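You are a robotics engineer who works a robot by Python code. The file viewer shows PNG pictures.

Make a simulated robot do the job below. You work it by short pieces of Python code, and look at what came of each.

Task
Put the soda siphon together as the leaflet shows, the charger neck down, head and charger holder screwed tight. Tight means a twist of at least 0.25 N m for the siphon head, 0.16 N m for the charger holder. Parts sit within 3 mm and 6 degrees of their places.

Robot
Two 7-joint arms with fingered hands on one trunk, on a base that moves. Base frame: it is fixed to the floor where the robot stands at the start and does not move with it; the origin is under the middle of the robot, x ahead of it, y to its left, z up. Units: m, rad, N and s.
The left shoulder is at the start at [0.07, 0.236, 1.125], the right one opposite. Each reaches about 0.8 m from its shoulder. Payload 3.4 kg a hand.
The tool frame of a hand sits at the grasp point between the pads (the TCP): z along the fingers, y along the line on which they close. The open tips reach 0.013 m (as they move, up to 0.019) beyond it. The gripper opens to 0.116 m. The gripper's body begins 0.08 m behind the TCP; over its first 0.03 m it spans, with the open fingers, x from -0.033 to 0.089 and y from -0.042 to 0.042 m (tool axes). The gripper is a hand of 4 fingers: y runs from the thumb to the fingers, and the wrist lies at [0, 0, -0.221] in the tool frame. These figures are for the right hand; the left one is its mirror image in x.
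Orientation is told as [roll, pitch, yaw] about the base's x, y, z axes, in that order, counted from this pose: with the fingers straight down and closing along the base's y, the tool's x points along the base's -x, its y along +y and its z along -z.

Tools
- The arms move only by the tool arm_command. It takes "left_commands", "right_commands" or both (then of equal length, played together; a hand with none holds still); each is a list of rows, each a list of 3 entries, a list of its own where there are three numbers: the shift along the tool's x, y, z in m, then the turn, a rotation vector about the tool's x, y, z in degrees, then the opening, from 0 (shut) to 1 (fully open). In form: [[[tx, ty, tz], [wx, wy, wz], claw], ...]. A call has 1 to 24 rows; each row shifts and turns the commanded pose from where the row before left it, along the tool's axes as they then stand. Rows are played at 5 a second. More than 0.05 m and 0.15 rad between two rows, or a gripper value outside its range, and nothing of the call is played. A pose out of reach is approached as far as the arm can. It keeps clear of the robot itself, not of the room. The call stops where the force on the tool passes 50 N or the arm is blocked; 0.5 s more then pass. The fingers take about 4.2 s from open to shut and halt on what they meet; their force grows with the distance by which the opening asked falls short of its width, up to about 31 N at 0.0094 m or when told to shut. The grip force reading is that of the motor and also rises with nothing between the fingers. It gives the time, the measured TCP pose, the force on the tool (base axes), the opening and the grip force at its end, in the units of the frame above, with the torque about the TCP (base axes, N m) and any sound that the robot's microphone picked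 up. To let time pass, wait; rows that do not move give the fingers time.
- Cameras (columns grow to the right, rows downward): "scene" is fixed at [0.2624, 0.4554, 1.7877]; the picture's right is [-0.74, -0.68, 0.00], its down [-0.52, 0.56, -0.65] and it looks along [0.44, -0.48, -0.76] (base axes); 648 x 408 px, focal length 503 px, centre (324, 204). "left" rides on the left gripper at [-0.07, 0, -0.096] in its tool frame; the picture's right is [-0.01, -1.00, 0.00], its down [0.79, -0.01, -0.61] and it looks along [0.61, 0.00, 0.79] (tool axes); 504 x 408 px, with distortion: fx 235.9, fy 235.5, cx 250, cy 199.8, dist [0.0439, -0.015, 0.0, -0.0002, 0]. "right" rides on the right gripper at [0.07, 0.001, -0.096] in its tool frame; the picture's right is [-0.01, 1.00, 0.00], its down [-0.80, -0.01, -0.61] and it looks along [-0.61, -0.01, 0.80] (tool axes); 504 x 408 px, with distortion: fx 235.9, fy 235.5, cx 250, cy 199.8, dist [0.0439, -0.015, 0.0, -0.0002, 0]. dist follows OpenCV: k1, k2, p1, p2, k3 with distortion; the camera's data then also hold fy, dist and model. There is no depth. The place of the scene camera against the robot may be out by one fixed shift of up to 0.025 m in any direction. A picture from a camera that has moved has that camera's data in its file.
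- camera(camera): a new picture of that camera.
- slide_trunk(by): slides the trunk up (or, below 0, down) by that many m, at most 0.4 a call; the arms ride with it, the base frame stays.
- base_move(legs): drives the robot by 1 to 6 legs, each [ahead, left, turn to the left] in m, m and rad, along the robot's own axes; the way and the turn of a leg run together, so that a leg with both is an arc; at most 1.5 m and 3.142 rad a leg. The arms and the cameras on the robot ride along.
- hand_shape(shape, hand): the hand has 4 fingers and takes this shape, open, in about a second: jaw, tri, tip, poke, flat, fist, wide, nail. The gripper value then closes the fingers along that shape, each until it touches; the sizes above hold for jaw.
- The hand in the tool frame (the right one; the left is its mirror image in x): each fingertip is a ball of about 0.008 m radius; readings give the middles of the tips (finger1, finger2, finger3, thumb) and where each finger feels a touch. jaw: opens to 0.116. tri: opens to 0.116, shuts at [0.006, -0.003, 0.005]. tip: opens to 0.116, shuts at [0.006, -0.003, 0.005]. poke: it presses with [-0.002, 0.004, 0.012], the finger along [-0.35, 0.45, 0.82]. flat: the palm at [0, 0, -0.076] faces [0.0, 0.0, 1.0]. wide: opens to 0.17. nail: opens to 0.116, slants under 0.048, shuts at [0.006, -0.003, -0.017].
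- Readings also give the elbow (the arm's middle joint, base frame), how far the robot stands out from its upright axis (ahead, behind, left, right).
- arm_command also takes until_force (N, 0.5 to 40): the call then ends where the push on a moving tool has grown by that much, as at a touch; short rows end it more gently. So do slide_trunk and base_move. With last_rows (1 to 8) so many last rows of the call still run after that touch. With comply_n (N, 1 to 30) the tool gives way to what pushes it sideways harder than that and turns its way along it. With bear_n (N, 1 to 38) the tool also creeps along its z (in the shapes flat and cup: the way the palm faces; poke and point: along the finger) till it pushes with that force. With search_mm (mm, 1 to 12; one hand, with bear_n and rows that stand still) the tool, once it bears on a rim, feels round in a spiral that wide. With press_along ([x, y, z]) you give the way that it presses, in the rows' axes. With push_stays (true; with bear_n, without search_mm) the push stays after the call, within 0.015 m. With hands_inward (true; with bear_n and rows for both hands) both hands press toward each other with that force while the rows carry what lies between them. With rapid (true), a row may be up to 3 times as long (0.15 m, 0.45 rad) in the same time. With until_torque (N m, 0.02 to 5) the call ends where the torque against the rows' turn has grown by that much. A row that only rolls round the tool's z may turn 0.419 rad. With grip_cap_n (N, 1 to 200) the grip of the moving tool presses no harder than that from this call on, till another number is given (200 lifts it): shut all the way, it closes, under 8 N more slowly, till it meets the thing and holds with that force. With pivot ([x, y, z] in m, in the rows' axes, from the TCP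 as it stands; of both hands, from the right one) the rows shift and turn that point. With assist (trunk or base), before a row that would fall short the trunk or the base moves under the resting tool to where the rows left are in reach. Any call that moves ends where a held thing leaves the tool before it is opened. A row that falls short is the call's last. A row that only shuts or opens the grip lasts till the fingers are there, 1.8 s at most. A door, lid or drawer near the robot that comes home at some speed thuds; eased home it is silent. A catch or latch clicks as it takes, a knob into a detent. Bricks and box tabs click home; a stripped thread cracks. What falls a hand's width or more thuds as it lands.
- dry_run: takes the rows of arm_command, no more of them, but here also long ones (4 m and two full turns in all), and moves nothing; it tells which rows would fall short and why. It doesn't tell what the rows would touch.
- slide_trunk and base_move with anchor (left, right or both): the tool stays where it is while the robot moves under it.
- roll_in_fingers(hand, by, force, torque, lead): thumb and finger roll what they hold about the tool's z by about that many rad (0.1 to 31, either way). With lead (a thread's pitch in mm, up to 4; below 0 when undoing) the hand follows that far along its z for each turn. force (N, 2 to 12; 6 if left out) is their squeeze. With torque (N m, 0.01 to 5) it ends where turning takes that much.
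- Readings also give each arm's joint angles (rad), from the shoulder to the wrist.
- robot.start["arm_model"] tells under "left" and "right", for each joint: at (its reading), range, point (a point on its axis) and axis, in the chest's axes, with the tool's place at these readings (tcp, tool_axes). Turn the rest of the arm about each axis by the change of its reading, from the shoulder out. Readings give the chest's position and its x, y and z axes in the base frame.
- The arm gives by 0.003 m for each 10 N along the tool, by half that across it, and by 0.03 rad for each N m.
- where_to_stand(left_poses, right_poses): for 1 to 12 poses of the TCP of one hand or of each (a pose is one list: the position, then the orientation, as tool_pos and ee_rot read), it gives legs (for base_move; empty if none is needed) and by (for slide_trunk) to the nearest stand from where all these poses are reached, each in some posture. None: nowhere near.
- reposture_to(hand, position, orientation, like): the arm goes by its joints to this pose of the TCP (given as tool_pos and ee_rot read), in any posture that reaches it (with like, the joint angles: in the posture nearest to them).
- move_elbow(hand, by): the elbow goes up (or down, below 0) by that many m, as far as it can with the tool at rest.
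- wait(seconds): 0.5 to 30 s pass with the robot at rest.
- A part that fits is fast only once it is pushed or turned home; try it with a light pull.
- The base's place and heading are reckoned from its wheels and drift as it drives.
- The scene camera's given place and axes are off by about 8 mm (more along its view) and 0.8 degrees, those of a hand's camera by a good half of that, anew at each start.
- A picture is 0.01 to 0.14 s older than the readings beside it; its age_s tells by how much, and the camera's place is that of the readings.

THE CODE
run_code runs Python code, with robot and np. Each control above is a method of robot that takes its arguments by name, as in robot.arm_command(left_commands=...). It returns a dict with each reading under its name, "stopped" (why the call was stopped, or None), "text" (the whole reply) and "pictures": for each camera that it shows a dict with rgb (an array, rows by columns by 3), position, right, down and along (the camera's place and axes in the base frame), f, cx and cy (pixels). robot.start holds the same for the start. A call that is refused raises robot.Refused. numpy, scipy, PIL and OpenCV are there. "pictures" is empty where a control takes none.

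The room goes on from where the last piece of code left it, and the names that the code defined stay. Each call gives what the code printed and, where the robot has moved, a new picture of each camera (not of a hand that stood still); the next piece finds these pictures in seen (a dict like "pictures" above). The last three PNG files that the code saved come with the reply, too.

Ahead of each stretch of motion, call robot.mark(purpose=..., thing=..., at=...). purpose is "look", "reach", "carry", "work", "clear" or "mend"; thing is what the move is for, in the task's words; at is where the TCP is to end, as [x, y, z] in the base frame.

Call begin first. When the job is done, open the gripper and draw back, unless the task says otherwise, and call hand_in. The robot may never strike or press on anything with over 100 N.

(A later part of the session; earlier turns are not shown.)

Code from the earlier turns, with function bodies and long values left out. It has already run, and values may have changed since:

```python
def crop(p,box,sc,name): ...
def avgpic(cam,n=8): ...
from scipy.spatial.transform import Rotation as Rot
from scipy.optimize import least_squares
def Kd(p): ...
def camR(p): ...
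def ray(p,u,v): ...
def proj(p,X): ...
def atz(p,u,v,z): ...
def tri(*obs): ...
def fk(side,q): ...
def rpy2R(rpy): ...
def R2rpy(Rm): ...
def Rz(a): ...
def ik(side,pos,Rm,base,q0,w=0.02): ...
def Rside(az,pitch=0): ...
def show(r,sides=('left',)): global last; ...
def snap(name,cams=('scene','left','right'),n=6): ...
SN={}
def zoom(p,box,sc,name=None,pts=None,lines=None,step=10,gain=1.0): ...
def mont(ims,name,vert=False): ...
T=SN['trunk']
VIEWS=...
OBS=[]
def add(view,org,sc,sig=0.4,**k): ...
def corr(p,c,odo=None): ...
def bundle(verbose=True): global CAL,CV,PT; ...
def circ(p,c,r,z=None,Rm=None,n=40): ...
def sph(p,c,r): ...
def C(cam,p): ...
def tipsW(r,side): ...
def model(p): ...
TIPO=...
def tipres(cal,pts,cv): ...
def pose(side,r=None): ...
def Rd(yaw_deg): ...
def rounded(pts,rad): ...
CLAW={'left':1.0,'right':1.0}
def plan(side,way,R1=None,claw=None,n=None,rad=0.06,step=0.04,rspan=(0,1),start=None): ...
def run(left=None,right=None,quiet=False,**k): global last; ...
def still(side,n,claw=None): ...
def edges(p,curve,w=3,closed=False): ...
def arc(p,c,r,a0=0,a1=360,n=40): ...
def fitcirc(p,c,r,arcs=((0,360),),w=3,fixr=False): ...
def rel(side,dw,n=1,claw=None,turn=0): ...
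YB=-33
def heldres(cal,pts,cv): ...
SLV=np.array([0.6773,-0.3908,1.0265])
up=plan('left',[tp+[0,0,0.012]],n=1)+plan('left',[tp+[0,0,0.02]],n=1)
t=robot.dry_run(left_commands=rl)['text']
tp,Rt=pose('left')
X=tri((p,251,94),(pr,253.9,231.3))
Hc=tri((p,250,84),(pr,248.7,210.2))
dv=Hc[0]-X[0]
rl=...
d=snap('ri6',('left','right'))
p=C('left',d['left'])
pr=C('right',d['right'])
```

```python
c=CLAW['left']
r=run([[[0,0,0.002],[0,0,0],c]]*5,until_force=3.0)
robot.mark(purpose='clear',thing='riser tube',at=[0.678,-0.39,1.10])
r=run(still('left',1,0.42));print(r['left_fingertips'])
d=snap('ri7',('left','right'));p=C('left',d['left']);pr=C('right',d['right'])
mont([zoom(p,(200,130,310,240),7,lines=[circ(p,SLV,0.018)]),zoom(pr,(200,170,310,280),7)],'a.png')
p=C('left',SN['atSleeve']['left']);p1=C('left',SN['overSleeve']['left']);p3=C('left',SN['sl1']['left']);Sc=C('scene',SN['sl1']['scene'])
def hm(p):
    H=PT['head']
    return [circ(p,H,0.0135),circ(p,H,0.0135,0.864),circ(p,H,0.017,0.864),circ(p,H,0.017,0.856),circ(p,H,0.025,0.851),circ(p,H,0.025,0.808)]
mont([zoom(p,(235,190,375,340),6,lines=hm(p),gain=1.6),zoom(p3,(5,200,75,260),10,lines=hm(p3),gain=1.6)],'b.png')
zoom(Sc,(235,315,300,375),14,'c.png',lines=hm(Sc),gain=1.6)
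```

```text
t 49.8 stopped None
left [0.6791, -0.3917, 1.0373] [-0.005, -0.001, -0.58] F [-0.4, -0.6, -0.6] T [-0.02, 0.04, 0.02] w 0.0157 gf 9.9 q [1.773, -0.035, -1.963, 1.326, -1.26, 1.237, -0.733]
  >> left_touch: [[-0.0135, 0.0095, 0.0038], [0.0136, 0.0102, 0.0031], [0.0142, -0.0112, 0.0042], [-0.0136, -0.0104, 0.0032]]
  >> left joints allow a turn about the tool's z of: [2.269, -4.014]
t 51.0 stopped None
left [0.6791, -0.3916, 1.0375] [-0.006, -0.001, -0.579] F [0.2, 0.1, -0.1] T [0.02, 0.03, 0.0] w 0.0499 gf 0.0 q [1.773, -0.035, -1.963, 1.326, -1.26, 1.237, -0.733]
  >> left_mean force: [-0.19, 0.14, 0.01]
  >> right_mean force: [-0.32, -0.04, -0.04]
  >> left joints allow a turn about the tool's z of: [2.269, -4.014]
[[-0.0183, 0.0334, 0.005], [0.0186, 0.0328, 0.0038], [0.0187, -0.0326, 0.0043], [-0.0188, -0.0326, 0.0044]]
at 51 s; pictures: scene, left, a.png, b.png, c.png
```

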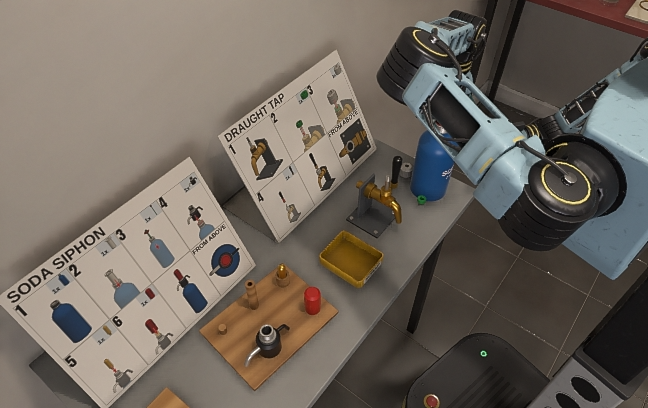

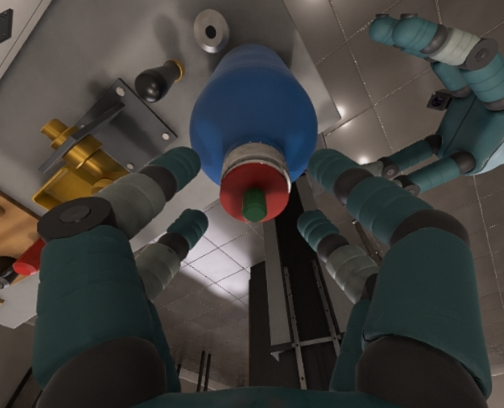

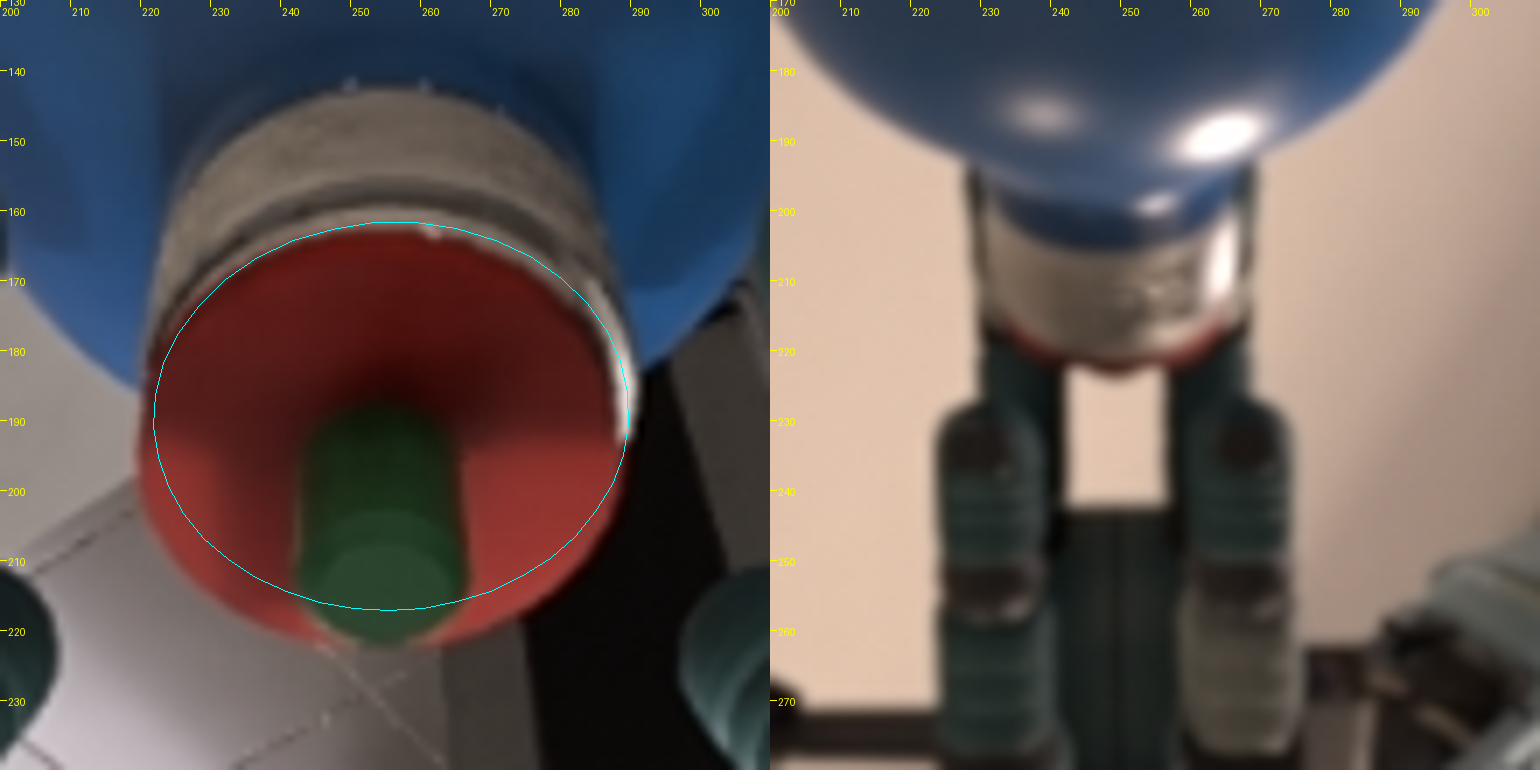

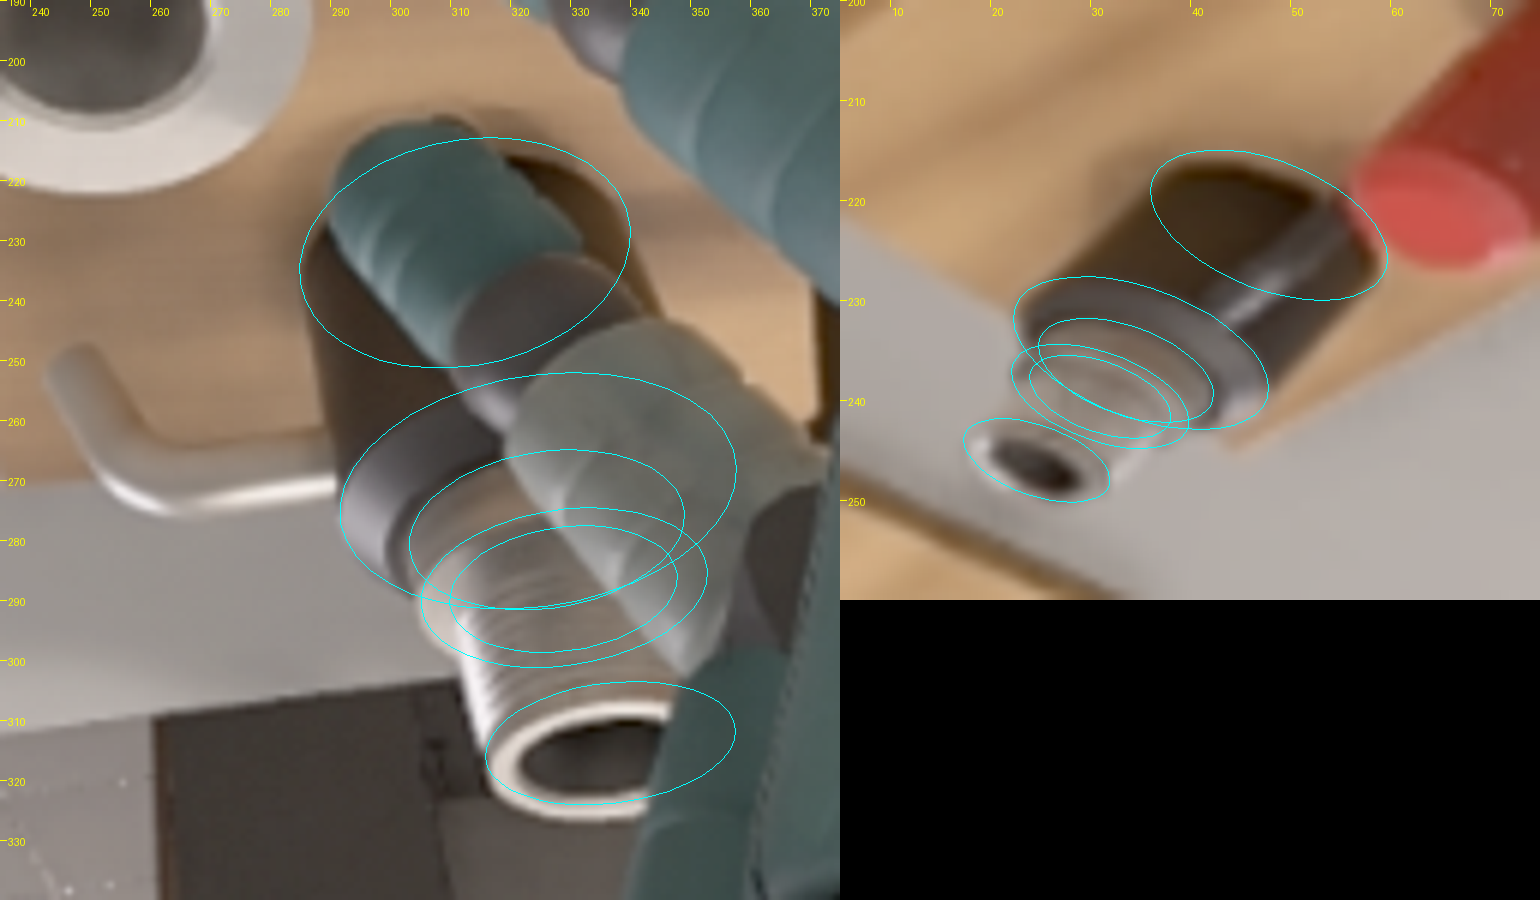

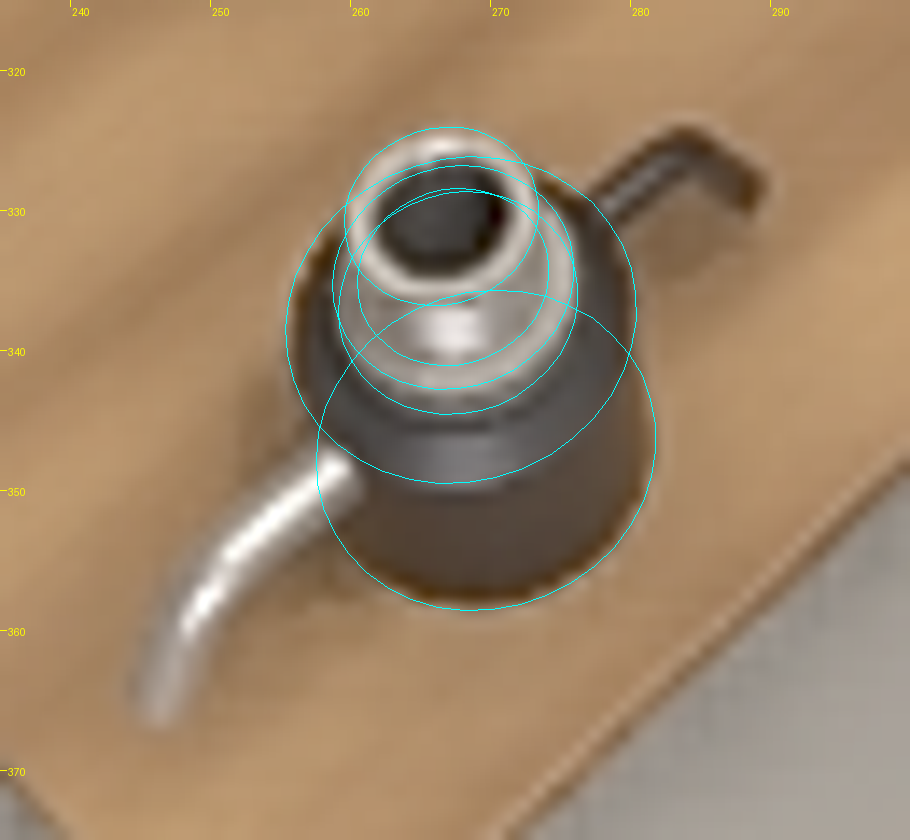

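```python
H=PT['head'].copy()
rl=plan('left',[(0.679,-0.3916,1.10),(H[0],H[1],1.01),(H[0],H[1],0.92)],Rd(88),claw=0.62,rad=[0.04,0.07],step=0.047,rspan=(0.08,0.92))
t=robot.dry_run(left_commands=rl)['text'];print(len(rl),t)
robot.mark(purpose='reach',thing='siphon head',at=[H[0],H[1],0.844])
r=run(rl)
d=snap('h1');p=C('left',d['left'])
f1=fitcirc(p,H+[0,0,0.0015],0.0097,w=4);print(f1)
f3=fitcirc(p,[H[0],H[1],0.808],0.024,arcs=((20,70),(106,156)),w=3);print(f3)
zoom(p,(180,50,330,240),5,'a.png',lines=hm(p),gain=1.4)
```

```text
21 every row is in reach
left fingertips at the last pose, as now bent (base frame): [[0.631, 0.224, 0.917], [0.629, 0.186, 0.917], [0.695, 0.184, 0.918], [0.697, 0.222, 0.918]]
t 56.5 stopped None
left [0.6632, 0.2043, 0.9231] [0.001, -0.004, 1.533] F [-0.1, -0.3, 0.3] T [0.0, -0.01, -0.01] w 0.0701 gf 0.0 q [1.778, 1.63, -2.265, 1.703, -1.66, 1.089, 0.211]
  >> left joints allow a turn about the tool's z of: [3.142, -2.793]
(array([0.6591, 0.2036, 0.8842]), np.float64(0.00946), 6e-05)
(array([0.6589, 0.2029, 0.808 ]), np.float64(0.02444), 8e-05)
at 56 s; pictures: scene, right, left, a.png
```

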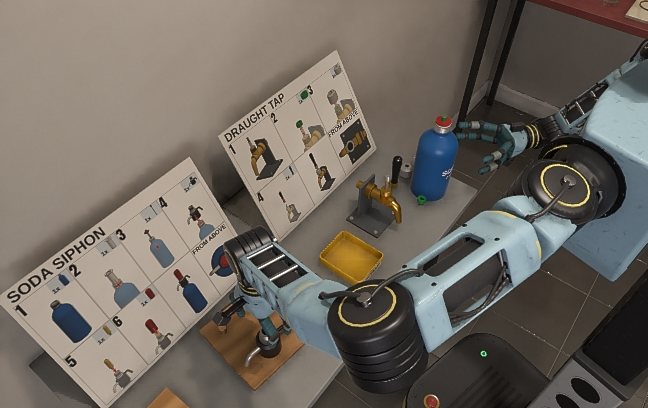

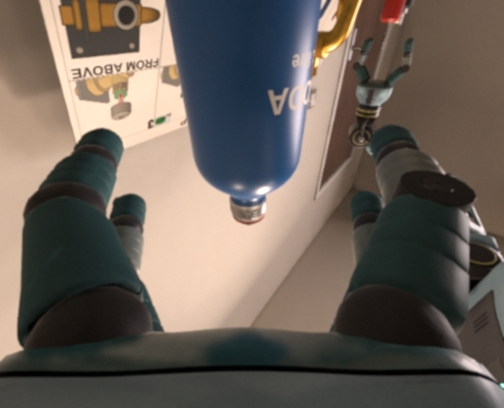

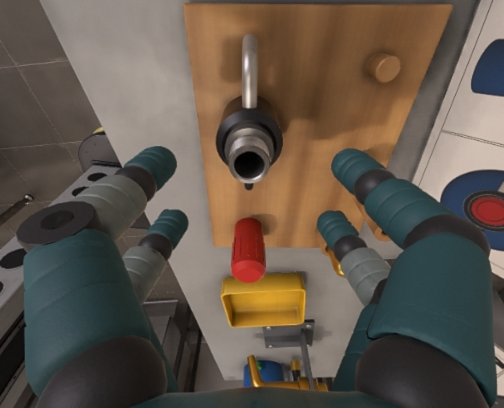

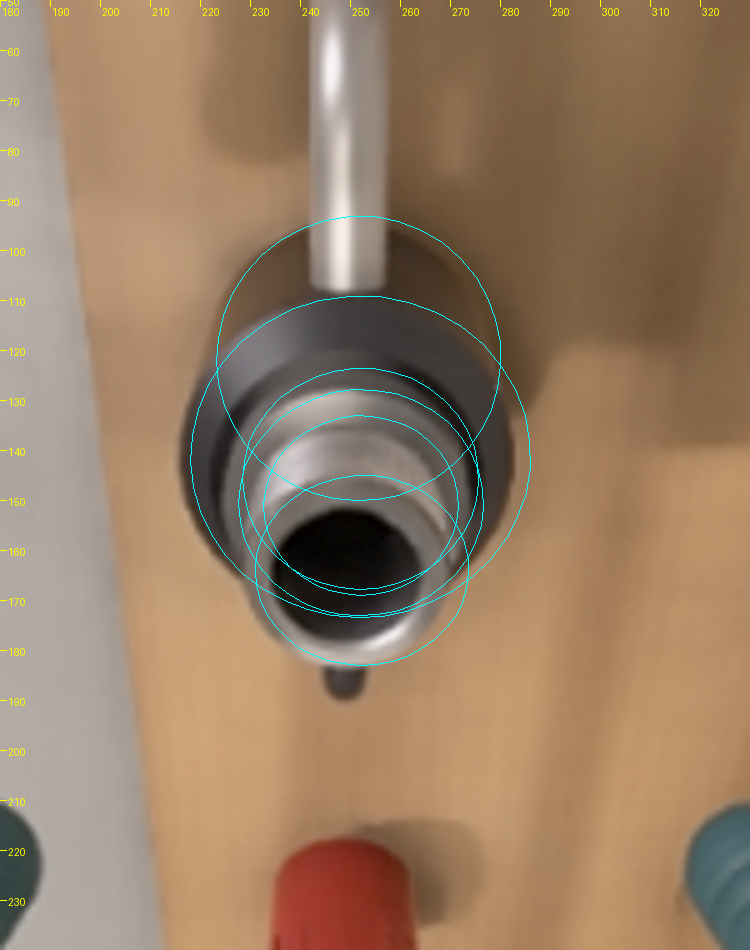

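```python
VIEWS['L5']=('left',d['left'])
OBS.append(('L5','head',*proj(p,f1[0]),0.3))
add('L5',(0,0),1,0.8,bNL=(184,4),bFL=(453,5),bNR=(214.5,247),holder=(248.3,272.5))
OBS.append(('L2','head',336.5,316.7,0.8))
bundle(False);print(PT['head'],PT['holder'],PT['mouth'],PT['bFL'])
H=PT['head'].copy()
r=run(plan('left',[(H[0],H[1],0.89),(H[0],H[1],0.843)],claw=0.52,step=0.02,rad=0.02));print(r['left_fingertips'])
d=snap('h2',('left',));p=C('left',d['left'])
f1=fitcirc(p,H,0.0095,w=5);print(f1)
f3=fitcirc(p,[H[0],H[1],0.808],0.0243,arcs=((30,70),(106,146)),w=3,fixr=True);print(f3)
zoom(p,(150,70,360,310),4,'a.png',lines=[circ(p,f1[0],f1[1]),circ(p,f3[0],f3[1])],gain=1.4)
```

```text
cost 43.93139993829617 n 198 odo [-0.0005 -0.0007  0.0019]
scene [-0.0103 -0.0043  0.0042  0.0041  0.0002  0.0021] [0.0029 0.0034 0.0018 0.0031 0.0027 0.0019]
left [-0.0023 -0.0055  0.0019 -0.0009  0.0037 -0.0037] [0.0004 0.0004 0.0006 0.0014 0.001  0.0012]
right [ 0.0008  0.0024  0.0005 -0.0094  0.0024  0.0038] [0.0005 0.0005 0.0007 0.0017 0.0015 0.0015]
  res ('LB', 'head') [0.1 1. ]
  res ('R0', 'bNL') [ 1.12 -0.4 ]
  res ('R1', 'holder') [ 0.4  -0.82]
  res ('L4', 'head') [-0.1   0.95]
  res ('L5', 'bNR') [-0.15 -1.08]
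  res ('L5', 'holder') [0.55 1.  ]
[0.6598 0.2028 0.8832] [0.6562 0.0777 0.8735] [ 0.6779 -0.3906  1.0234] [0.7968 0.2781 0.8076]
t 58.5 stopped None
left [0.6599, 0.2015, 0.8416] [0.002, -0.004, 1.533] F [0.1, -0.2, -0.2] T [0.03, -0.02, 0.02] w 0.0603 gf 0.0 q [1.325, 1.435, -2.098, 1.524, -1.576, 0.799, 0.213]
  >> left joints allow a turn about the tool's z of: [3.142, -2.793]
[[-0.0189, 0.0391, 0.0048], [0.0184, 0.0382, 0.0034], [0.019, -0.038, 0.0038], [-0.0187, -0.0381, 0.0045]]
(array([0.6607, 0.2034, 0.8832]), np.float64(0.00962), 4e-05)
(array([0.6608, 0.2036, 0.808 ]), 0.0243, 0.00011)
at 59 s; pictures: scene, left, a.png
```

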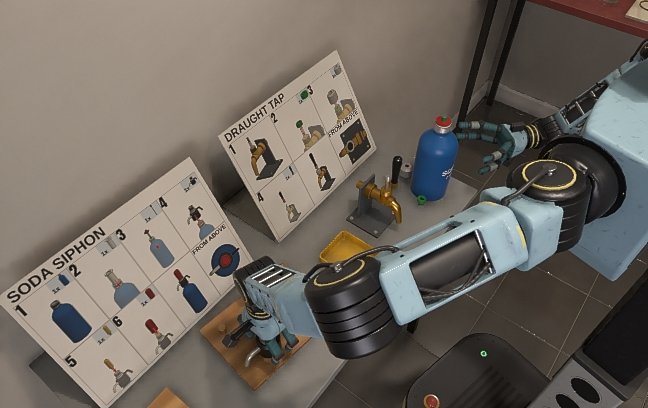

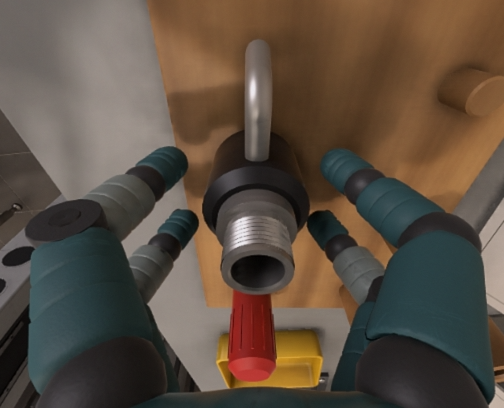

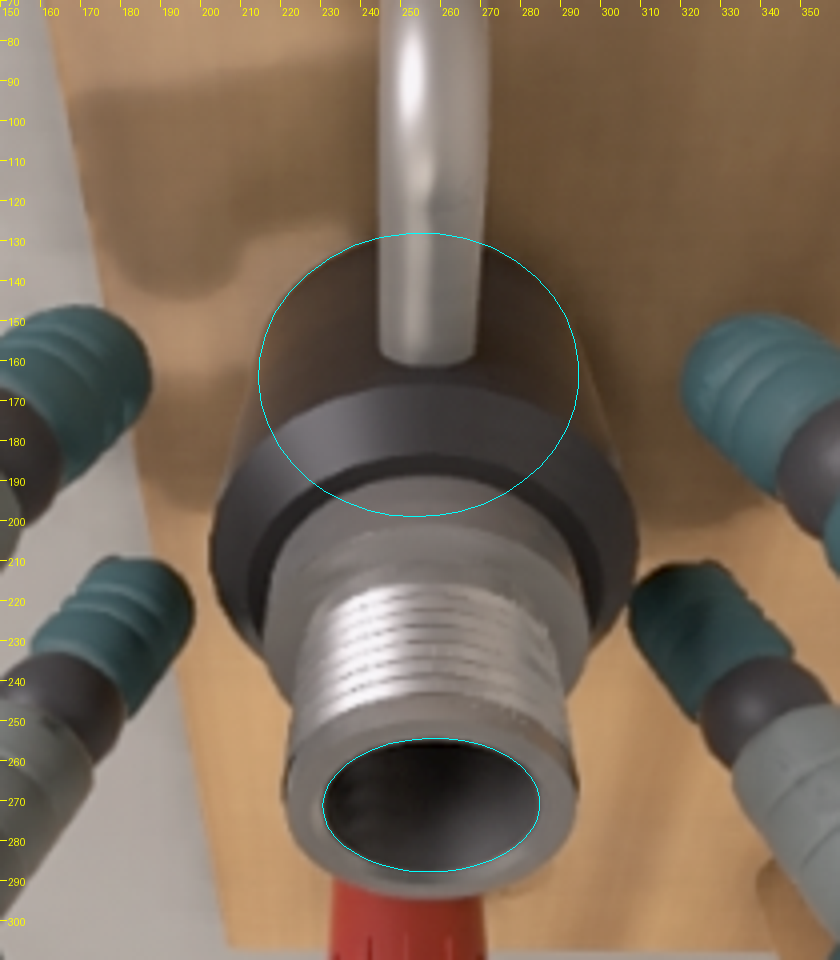

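```python
r=run(rel('left',(0.0006,0.0018,0),1,0.42)+still('left',2,0.0),grip_cap_n=20);print(r['left_fingertips'])
d=snap('h3',('left',));p=C('left',d['left'])
f1=fitcirc(p,f1[0],0.0095,w=5);print(f1)
f3=fitcirc(p,f3[0],0.0243,arcs=((30,70),(106,146)),w=3,fixr=True);print(f3)
tp,Rt=pose('left');print(Rt.T@(f1[0]-tp),Rt.T@(f3[0]-tp))
zoom(p,(150,70,360,310),4,'a.png',lines=[circ(p,f1[0],f1[1]),circ(p,f3[0],f3[1])],gain=1.4)
```

```text
t 60.6 stopped None
left [0.6601, 0.2048, 0.8405] [0.002, -0.004, 1.533] F [-0.7, 0.1, -0.1] T [-0.01, -0.02, -0.02] w 0.0314 gf 13.7 q [1.321, 1.431, -2.098, 1.515, -1.569, 0.798, 0.204]
  >> left_mean force: [-0.03, -0.31, -0.02]
  >> left_touch: [[-0.0147, 0.0172, 0.0054], [0.0147, 0.0205, 0.0043], [0.0153, -0.022, 0.0043], [-0.0148, -0.0181, 0.0043]]
  >> right_mean force: [0.19, 0.05, 0.22]
  >> left joints allow a turn about the tool's z of: [3.142, -2.793]
[[-0.0188, 0.0211, 0.0037], [0.0188, 0.0244, 0.0034], [0.0187, -0.0253, 0.0043], [-0.0183, -0.0218, 0.0039]]
(array([0.6591, 0.2031, 0.8832]), np.float64(0.00965), 6e-05)
(array([0.659 , 0.2039, 0.808 ]), 0.0243, 0.00012)
[ 0.0016  0.0011 -0.0427] [0.001  0.001  0.0325]
at 61 s; pictures: scene, left, a.png
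```

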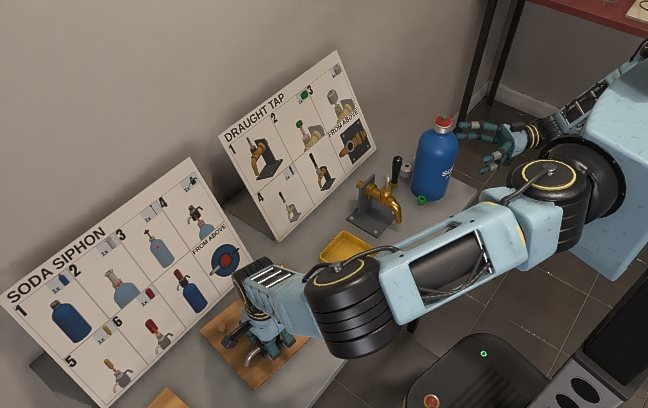

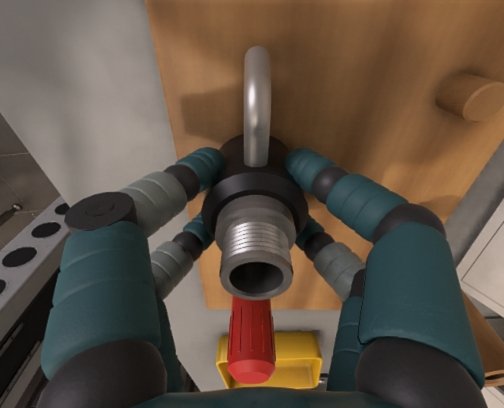

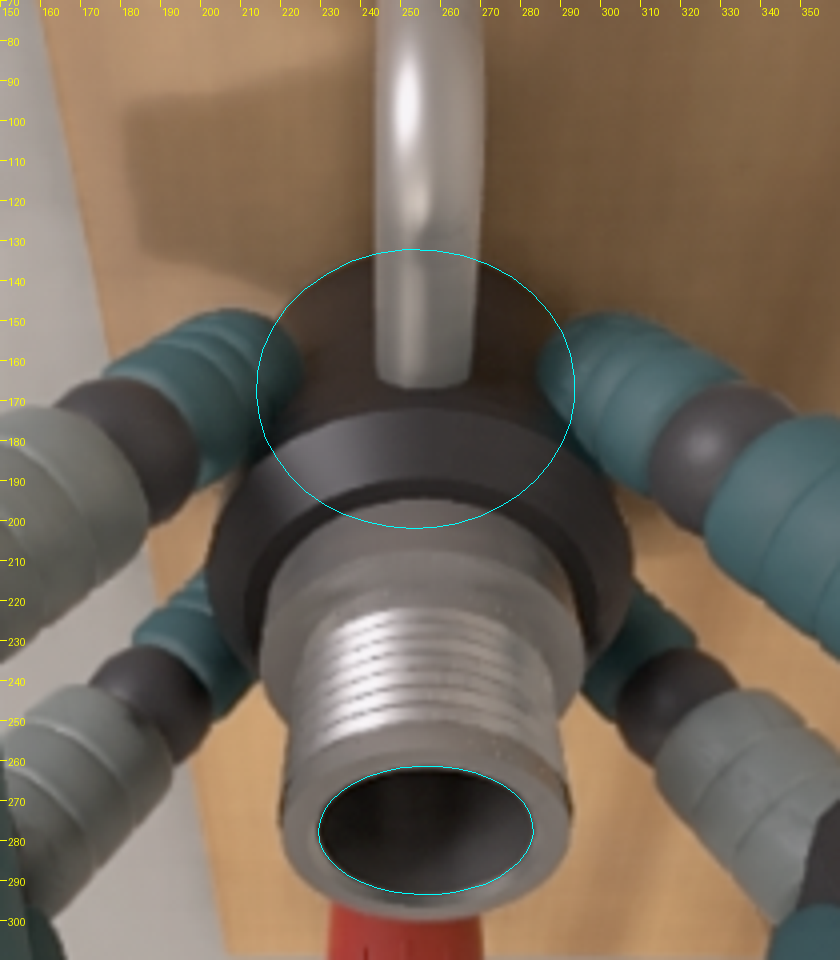

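```python
def camtool(side):
    ps=[];Rs=[]
    for k,d_ in SN.items():
        if side in d_:
            tp_,Rt_=pose(side,d_['r']); ps.append(Rt_.T@(d_[side]['position']-tp_)); Rs.append(Rt_.T@camR(d_[side]))
    return np.mean(ps,0),np.std(ps,0),Rot.from_matrix(Rs).mean().as_matrix()
CT={s_:camtool(s_) for s_ in ('left','right')};print(CT['left'][:2],CT['right'][:2])
tp,Rt=pose('left')
up=plan('left',[tp+[0,0,0.008]],n=1)+plan('left',[tp+[0,0,0.014]],n=1)
rl=up+plan('left',[tp+[0,0,0.22],(0.69,-0.15,1.125),(0.678,-0.391,1.115)],Rd(150),rad=[0.13,0.15],step=0.043,rspan=(0.2,1),start=(tp+[0,0,0.022],Rt))
t=robot.dry_run(left_commands=rl)['text'];print(len(rl),t)
if t.startswith('every'):
    robot.mark(purpose='carry',thing='siphon head',at=[0.678,-0.391,1.05])
    r=run(rl);print(r['left_fingertips'])
    d=snap('h4');p=C('left',d['left']);pr=C('right',d['right'])
    mont([zoom(p,(180,60,330,310),4,lines=[circ(p,SLV,0.018)],gain=1.4),zoom(pr,(190,180,320,320),7,lines=[circ(pr,SLV,0.018)],gain=1.4)],'a.png')
```

```text
(array([-0.069 ,  0.0005, -0.097 ]), array([0.0009, 0.0008, 0.0007])) (array([ 0.0682,  0.    , -0.0959]), array([0.0003, 0.0006, 0.0008]))
22 every row is in reach
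left fingertips at the last pose, as now bent (base frame): [[0.65, -0.4, 1.112], [0.681, -0.422, 1.112], [0.706, -0.379, 1.112], [0.671, -0.364, 1.112]]
t 66.4 stopped None
left [0.677, -0.3901, 1.117] [-0.004, 0.003, 2.618] F [0.5, -0.5, -1.4] T [0.02, 0.0, -0.02] w 0.0316 gf 20.5 q [1.712, 0.033, -1.627, 1.349, -1.428, 1.552, 2.508]
  >> left_touch: [[-0.015, 0.0173, 0.0036], [0.0146, 0.0203, 0.0044], [0.0147, -0.0195, 0.0047], [-0.0157, -0.0174, 0.0029]]
  >> left joints allow a turn about the tool's z of: [5.411, -0.524]
[[-0.0188, 0.0211, 0.0037], [0.0186, 0.0235, 0.0034], [0.0193, -0.023, 0.0042], [-0.0188, -0.0207, 0.0031]]
at 66 s; pictures: scene, right, left, a.png
```

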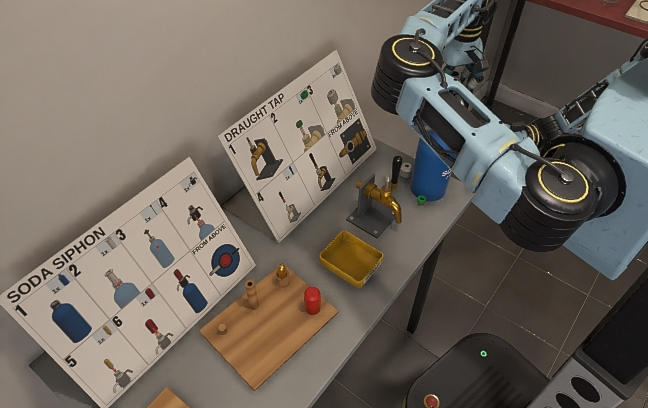

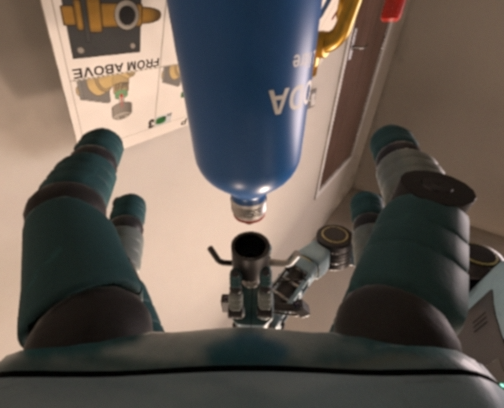

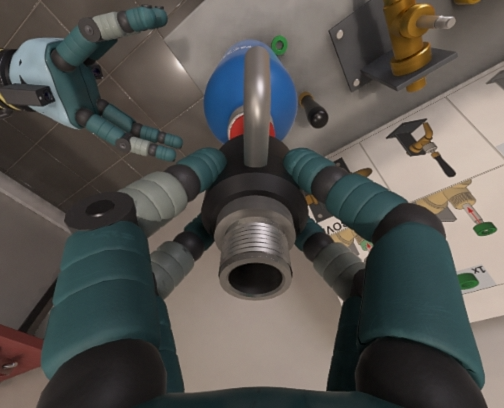

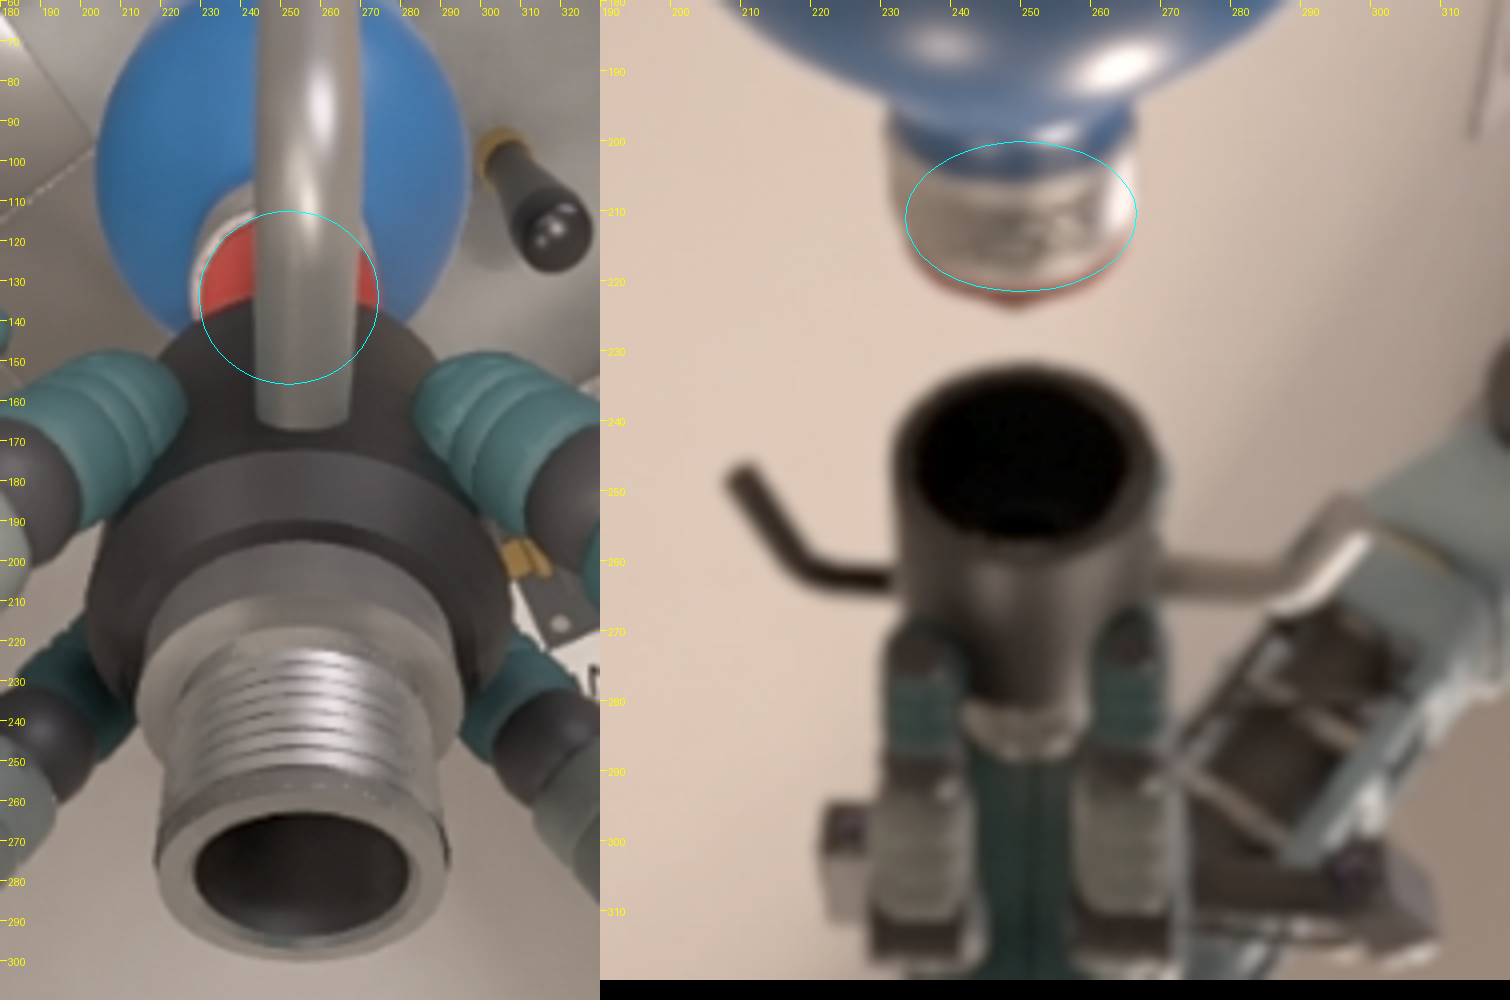

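```python
tp,Rt=pose('left')
hb=tp+Rt@np.array([0.0015,0,0.0325]);ht=tp+Rt@np.array([0.0015,0,-0.0427])
a1=fitcirc(pr,hb,0.0243,arcs=((-30,145),),w=3);a2=fitcirc(pr,hb,0.02,w=2.5);print('R bottom outer',a1,'inner',a2)
a3=fitcirc(p,hb,0.0243,arcs=((100,128),(172,200)),w=3,fixr=True);a4=fitcirc(p,ht,0.0096,w=4);print('L bottom',a3,'top',a4)
print('tri bottom',tri((pr,*proj(pr,a1[0])),(p,*proj(p,a3[0]))))
n1=fitcirc(pr,[0.6785,-0.3908,1.0075],0.019,arcs=((160,315),),w=3);print('R neck low edge',n1)
# silhouette centres of vertical cylinders
def sil(p,c,r,zs,w=4,side=(1,-1)):
    out=[]
    for z in zs:
        cc=np.array([c[0],c[1],z]);dd=cc-p['position'];dd[2]=0;D=np.linalg.norm(dd);dd/=D;n=np.array([-dd[1],dd[0],0]);angs=[]
        for sg in side:
            al=np.arcsin(r/D);tpnt=cc+r*(sg*n*np.cos(al)-dd*np.sin(al))
            E=edges(p,proj(p,[tpnt+[0,0,k] for k in np.linspace(-0.002,0.002,7)]),w)
            a=[np.arctan2(ray(p,*e)[1]@n,ray(p,*e)[1]@dd) for e in E]; angs.append(np.median(a) if len(a) else np.nan)
        out.append((z,round(1000*D*(angs[0]+angs[1])/2,2),round(1000*D*np.sin((angs[0]-angs[1])/2),2)))
    return n.round(2),[tuple(float(x) for x in o) for o in out]
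c0=np.array([0.678,-0.3907])
print('R neck',sil(pr,c0,0.019,[1.008,1.013,1.018]));print('R head',sil(pr,c0,0.0243,[1.088,1.095,1.10]));print('R body',sil(pr,c0,0.048,[0.87,0.9,0.93]))
print('L neck',sil(p,c0,0.019,[1.013,1.018],w=3));print('L head',sil(p,c0,0.0243,[1.118,1.124]));print('L body',sil(p,c0,0.048,[0.83,0.9,0.93],w=3))
print('L shoulder',fitcirc(p,[0.678,-0.3907,0.962],0.048,arcs=((40,110),(190,260)),w=3))
```

```text
R bottom outer (array([ 0.6777, -0.3907,  1.0845]), np.float64(0.024), 6e-05) inner (array([ 0.6802, -0.3886,  1.0845]), np.float64(0.02126), 0.00055)
L bottom (array([ 0.6763, -0.3897,  1.0845]), 0.0243, 8e-05) top (array([ 0.6766, -0.3906,  1.1597]), np.float64(0.01044), 6e-05)
tri bottom (array([ 0.6771, -0.3906,  1.0836]), [0.0007, 0.0007])
R neck low edge (array([ 0.6804, -0.3883,  1.0075]), np.float64(0.01985), 0.00016)
R neck (array([-0.84,  0.55,  0.  ]), [(1.008, -0.94, 18.9), (1.013, -2.06, 17.69), (1.018, -2.19, 17.56)])
R head (array([-0.84,  0.55,  0.  ]), [(1.088, 1.25, 24.55), (1.095, 1.01, 24.3), (1.1, 0.76, 24.17)])
R body (array([-0.84,  0.55,  0.  ]), [(0.87, -0.84, 47.62), (0.9, -0.9, 47.55), (0.93, -0.81, 47.45)])
L neck (array([0.46, 0.89, 0.  ]), [(1.013, -0.34, 17.35), (1.018, -0.45, 17.75)])
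L head (array([0.46, 0.89, 0.  ]), [(1.118, -0.5, 25.05), (1.124, -0.25, 25.33)])
L body (array([0.46, 0.89, 0.  ]), [(0.83, -0.16, 47.5), (0.9, -1.22, 48.42), (0.93, -1.78, 48.06)])
L shoulder (array([ 0.6761, -0.3911,  0.962 ]), np.float64(0.04731), 0.00022)
at 66 s; pictures: none, as the robot has not moved
```

```python
r=run(plan('left',[tp+[0.0005,-0.0019,-0.049]],step=0.015))
d=snap('h5',('left','right'));p=C('left',d['left']);pr=C('right',d['right'])
tp,Rt=pose('left')
hb=tp+Rt@np.array([0.0015,0,0.0325])
print('R head',sil(pr,c0,0.0243,[hb[2]+0.002,hb[2]+0.005,hb[2]+0.008],w=3));print('R body',sil(pr,c0,0.048,[0.87,0.9,0.93]))
print('L head',sil(p,c0,0.0243,[hb[2]+0.035,hb[2]+0.04]));print('L body',sil(p,c0,0.048,[0.83,0.9,0.93],w=3))
print('L bottom',fitcirc(p,hb,0.0243,arcs=((100,128),(172,200)),w=3,fixr=True))
print('L shoulder',fitcirc(p,[0.678,-0.3907,0.962],0.048,arcs=((60,110),(190,240)),w=3))
mont([zoom(p,(180,30,330,230),5,gain=1.4),zoom(pr,(200,170,300,290),8,lines=[circ(pr,SLV,0.018),circ(pr,hb,0.0243)],gain=1.4)],'a.png')
```

```text
t 68.2 stopped None
left [0.6768, -0.3929, 1.0677] [-0.004, 0.003, 2.618] F [0.1, 0.2, -1.5] T [0.0, -0.01, 0.02] w 0.0316 gf 19.9 q [1.635, 0.014, -1.689, 1.333, -1.487, 1.47, 2.508]
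  >> left_touch: [[-0.0151, 0.0171, 0.0031], [0.0155, 0.0196, 0.0036], [0.0149, -0.0201, 0.0041], [-0.0156, -0.0179, 0.004]]
  >> left joints allow a turn about the tool's z of: [5.411, -0.524]
R head (array([-0.84,  0.55,  0.  ]), [(1.0372049062416238, -2.56, 24.3), (1.0402049062416237, -2.36, 24.41), (1.0432049062416238, -2.04, 24.64)])
R body (array([-0.84,  0.55,  0.  ]), [(0.87, -0.81, 47.66), (0.9, -0.87, 47.58), (0.93, -0.81, 47.45)])
L head (array([0.43, 0.9 , 0.  ]), [(1.0702049062416237, -0.25, 25.67), (1.0752049062416238, -0.45, 25.47)])
L body (array([0.43, 0.9 , 0.  ]), [(0.83, 0.73, 47.66), (0.9, -0.42, 48.66), (0.93, -0.18, 48.66)])
L bottom (array([ 0.6774, -0.393 ,  1.0352]), 0.0243, 6e-05)
L shoulder (array([ 0.676 , -0.3903,  0.962 ]), np.float64(0.04702), 0.00015)
at 68 s; pictures: scene, left, a.png
```

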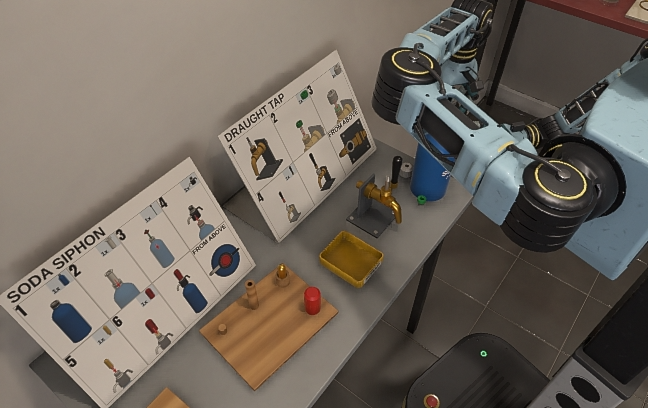

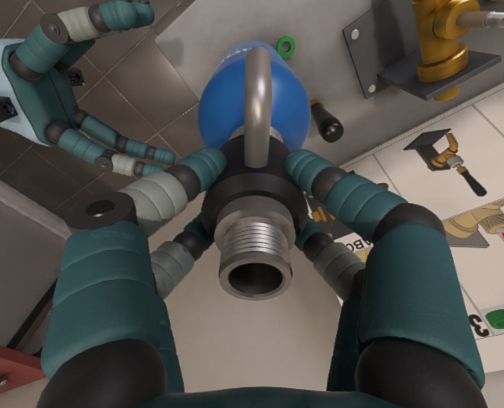

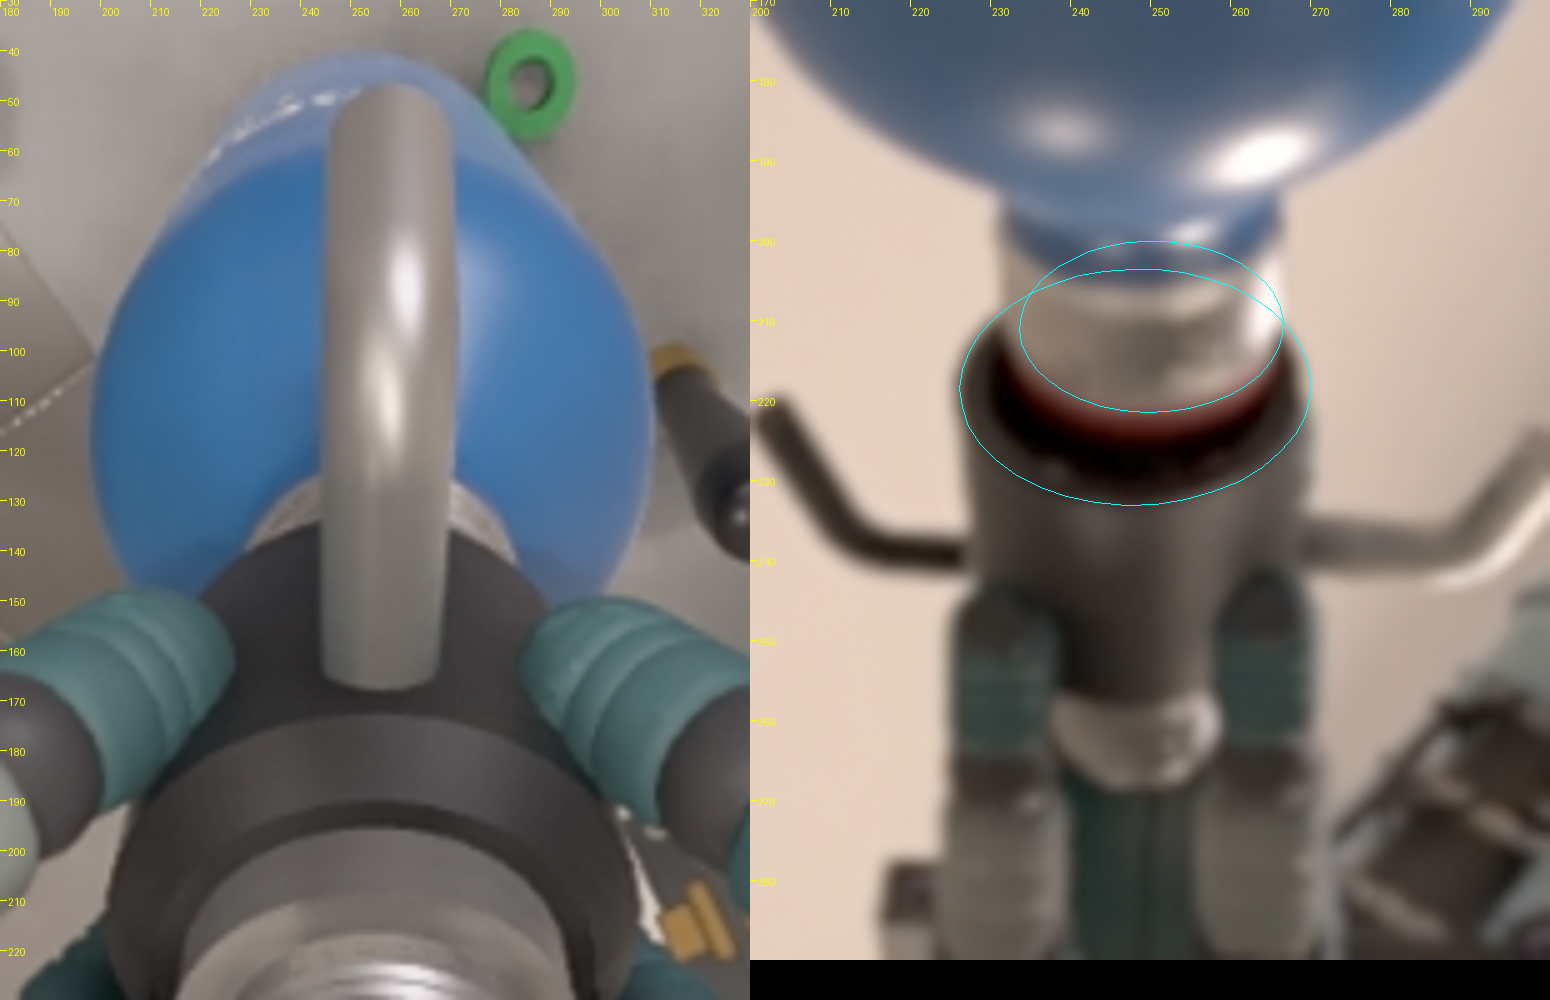

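```python
def toolcam(side,p,dt=None):
    pos,_,Rm=CT[side]; q=dict(p);q.update(position=pos,right=Rm[:,0],down=Rm[:,1],along=Rm[:,2]); q=corr(q,CAL[side])
    q['position']=q['position']+(DT[side] if dt is None else dt); return q
DT={}
for v,(org,yo,side,dd) in TIPO.items():
    def f(x):
        q=toolcam(side,T[side],x);W=np.array(T['r'][side+'_fingertips'])
        W=np.sign(W)*[0.019,0.066,0.005]
        return [np.linalg.norm(np.cross(W[i]-q['position'],ray(q,org[0]+X/4,org[1]+(Y-yo)/4)[1]))-0.008 for i,l in dd.items() for X,Y in l]
    DT[side]=least_squares(f,np.zeros(3)).x;print(side,DT[side])
def W(side,d_):
    q=toolcam(side,d_[side]);tp_,Rt_=pose(side,d_['r']);Rm=Rt_@camR(q)
    q.update(position=tp_+Rt_@q['position'],right=Rm[:,0],down=Rm[:,1],along=Rm[:,2]);return q
prw=W('right',d);tr,Rr=pose('right')
n_,o_=sil(prw,c0,0.048,[0.87,0.9,0.93]);print(n_,o_)
bc=np.r_[c0+n_[:2]*np.mean([o[1] for o in o_])/1000,0.925]
v=Rr.T@(bc-tr);print('bottle in right tool',v,tr,Rr)
goal=bc-0.005*Rr[:,2]
robot.mark(purpose='reach',thing='bottle',at=goal.tolist())
r=run(right=plan('right',[goal],step=0.018))
d=snap('b1',('left','right'));prw=W('right',d);tr,Rr=pose('right')
n_,o_=sil(prw,c0,0.0477,[0.865,0.875,0.885],w=8);print(n_,o_)
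bc=np.r_[c0+n_[:2]*np.mean([o[1] for o in o_])/1000,0.925];print(Rr.T@(bc-tr))
```

```text
left [-0.0001 -0.0001  0.0007]
right [ 0.0007  0.0007 -0.0009]
[-0.84  0.55  0.  ] [(0.87, -1.31, 48.06), (0.9, -1.39, 48.0), (0.93, -1.31, 47.85)]
bottle in right tool [-0.0003 -0.0004  0.101 ] [ 0.6239 -0.476   0.9247] [[ 0.0001 -0.8393  0.5437]
 [ 0.0002  0.5437  0.8393]
 [-1.      0.      0.0002]]
t 71.3 stopped None
right [0.6752, -0.3922, 0.9243] [-0.352, -1.568, 1.349] F [0.1, 0.4, -0.4] T [-0.03, 0.01, -0.03] w 0.116 gf 0.1 q [0.855, 0.81, -1.876, 1.417, 0.75, 0.853, -1.386]
  >> left_touch: [[-0.0159, 0.0175, 0.0042], [0.0148, 0.0196, 0.0038], [0.0142, -0.0216, 0.0036], [-0.0154, -0.0187, 0.0042]]
  >> right joints allow a turn about the tool's z of: [4.538, -2.618]
[-0.82  0.57  0.  ] [(0.865, -0.21, 48.19), (0.875, -0.65, 47.57), (0.885, -0.55, 47.63)]
[-0.0007 -0.002   0.0028]
at 71 s; pictures: scene, right
```

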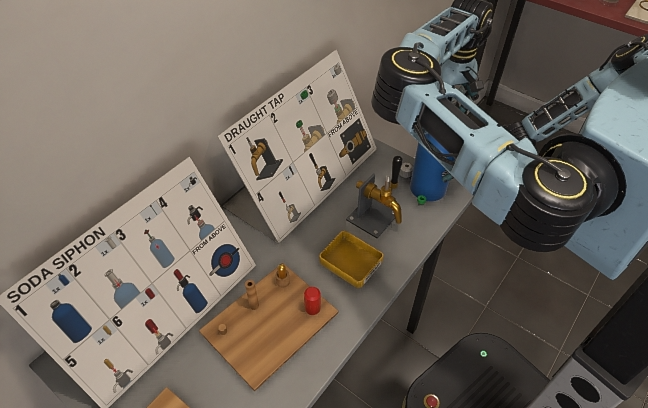

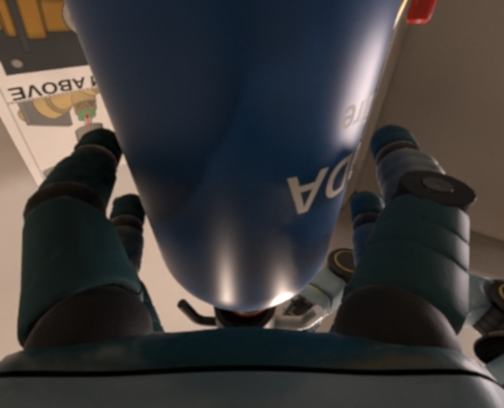

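```python
def botinR(d_):
    prw=W('right',d_);tr,Rr=pose('right',d_['r'])
    n_,o_=sil(prw,c0,0.0477,[0.872,0.878,0.885],w=8)
    bc=np.r_[c0+n_[:2]*np.median([o[1] for o in o_])/1000,0.925];print('bottle in R',Rr.T@(bc-tr),o_)
r=run(right=[[[0,-0.0012,0],[0,0,0],0.9]])
d=snap('b2',('left','right'));botinR(d);print(r['right_fingertips'])
zoom(d['left'],(100,0,400,200),4,'a.png',step=20,gain=1.3)
```

```text
t 72.1 stopped None
right [0.6764, -0.3928, 0.9255] [0.357, -1.568, 0.639] F [0.2, 0.3, -0.3] T [0.0, -0.01, 0.02] w 0.1052 gf 0.1 q [0.857, 0.806, -1.874, 1.412, 0.749, 0.855, -1.379]
  >> left_touch: [[-0.0153, 0.0174, 0.0037], [0.0149, 0.0198, 0.0042], [0.0152, -0.0208, 0.0044], [-0.0146, -0.0177, 0.0043]]
  >> right_touch: [[0.0185, 0.0483, 0.0025], [-0.0184, 0.0479, 0.0028], [-0.0184, -0.0476, 0.0012], [0.0193, -0.0474, 0.0007]]
  >> right joints allow a turn about the tool's z of: [4.538, -2.618]
bottle in R [ 0.0005 -0.0005  0.0026] [(0.872, -0.32, 47.93), (0.878, -0.26, 47.9), (0.885, -0.2, 47.97)]
[[0.0189, 0.0544, 0.0077], [-0.019, 0.0554, 0.007], [-0.0192, -0.0562, 0.0053], [0.0193, -0.0556, 0.0063]]
at 72 s; pictures: scene, right, a.png
```

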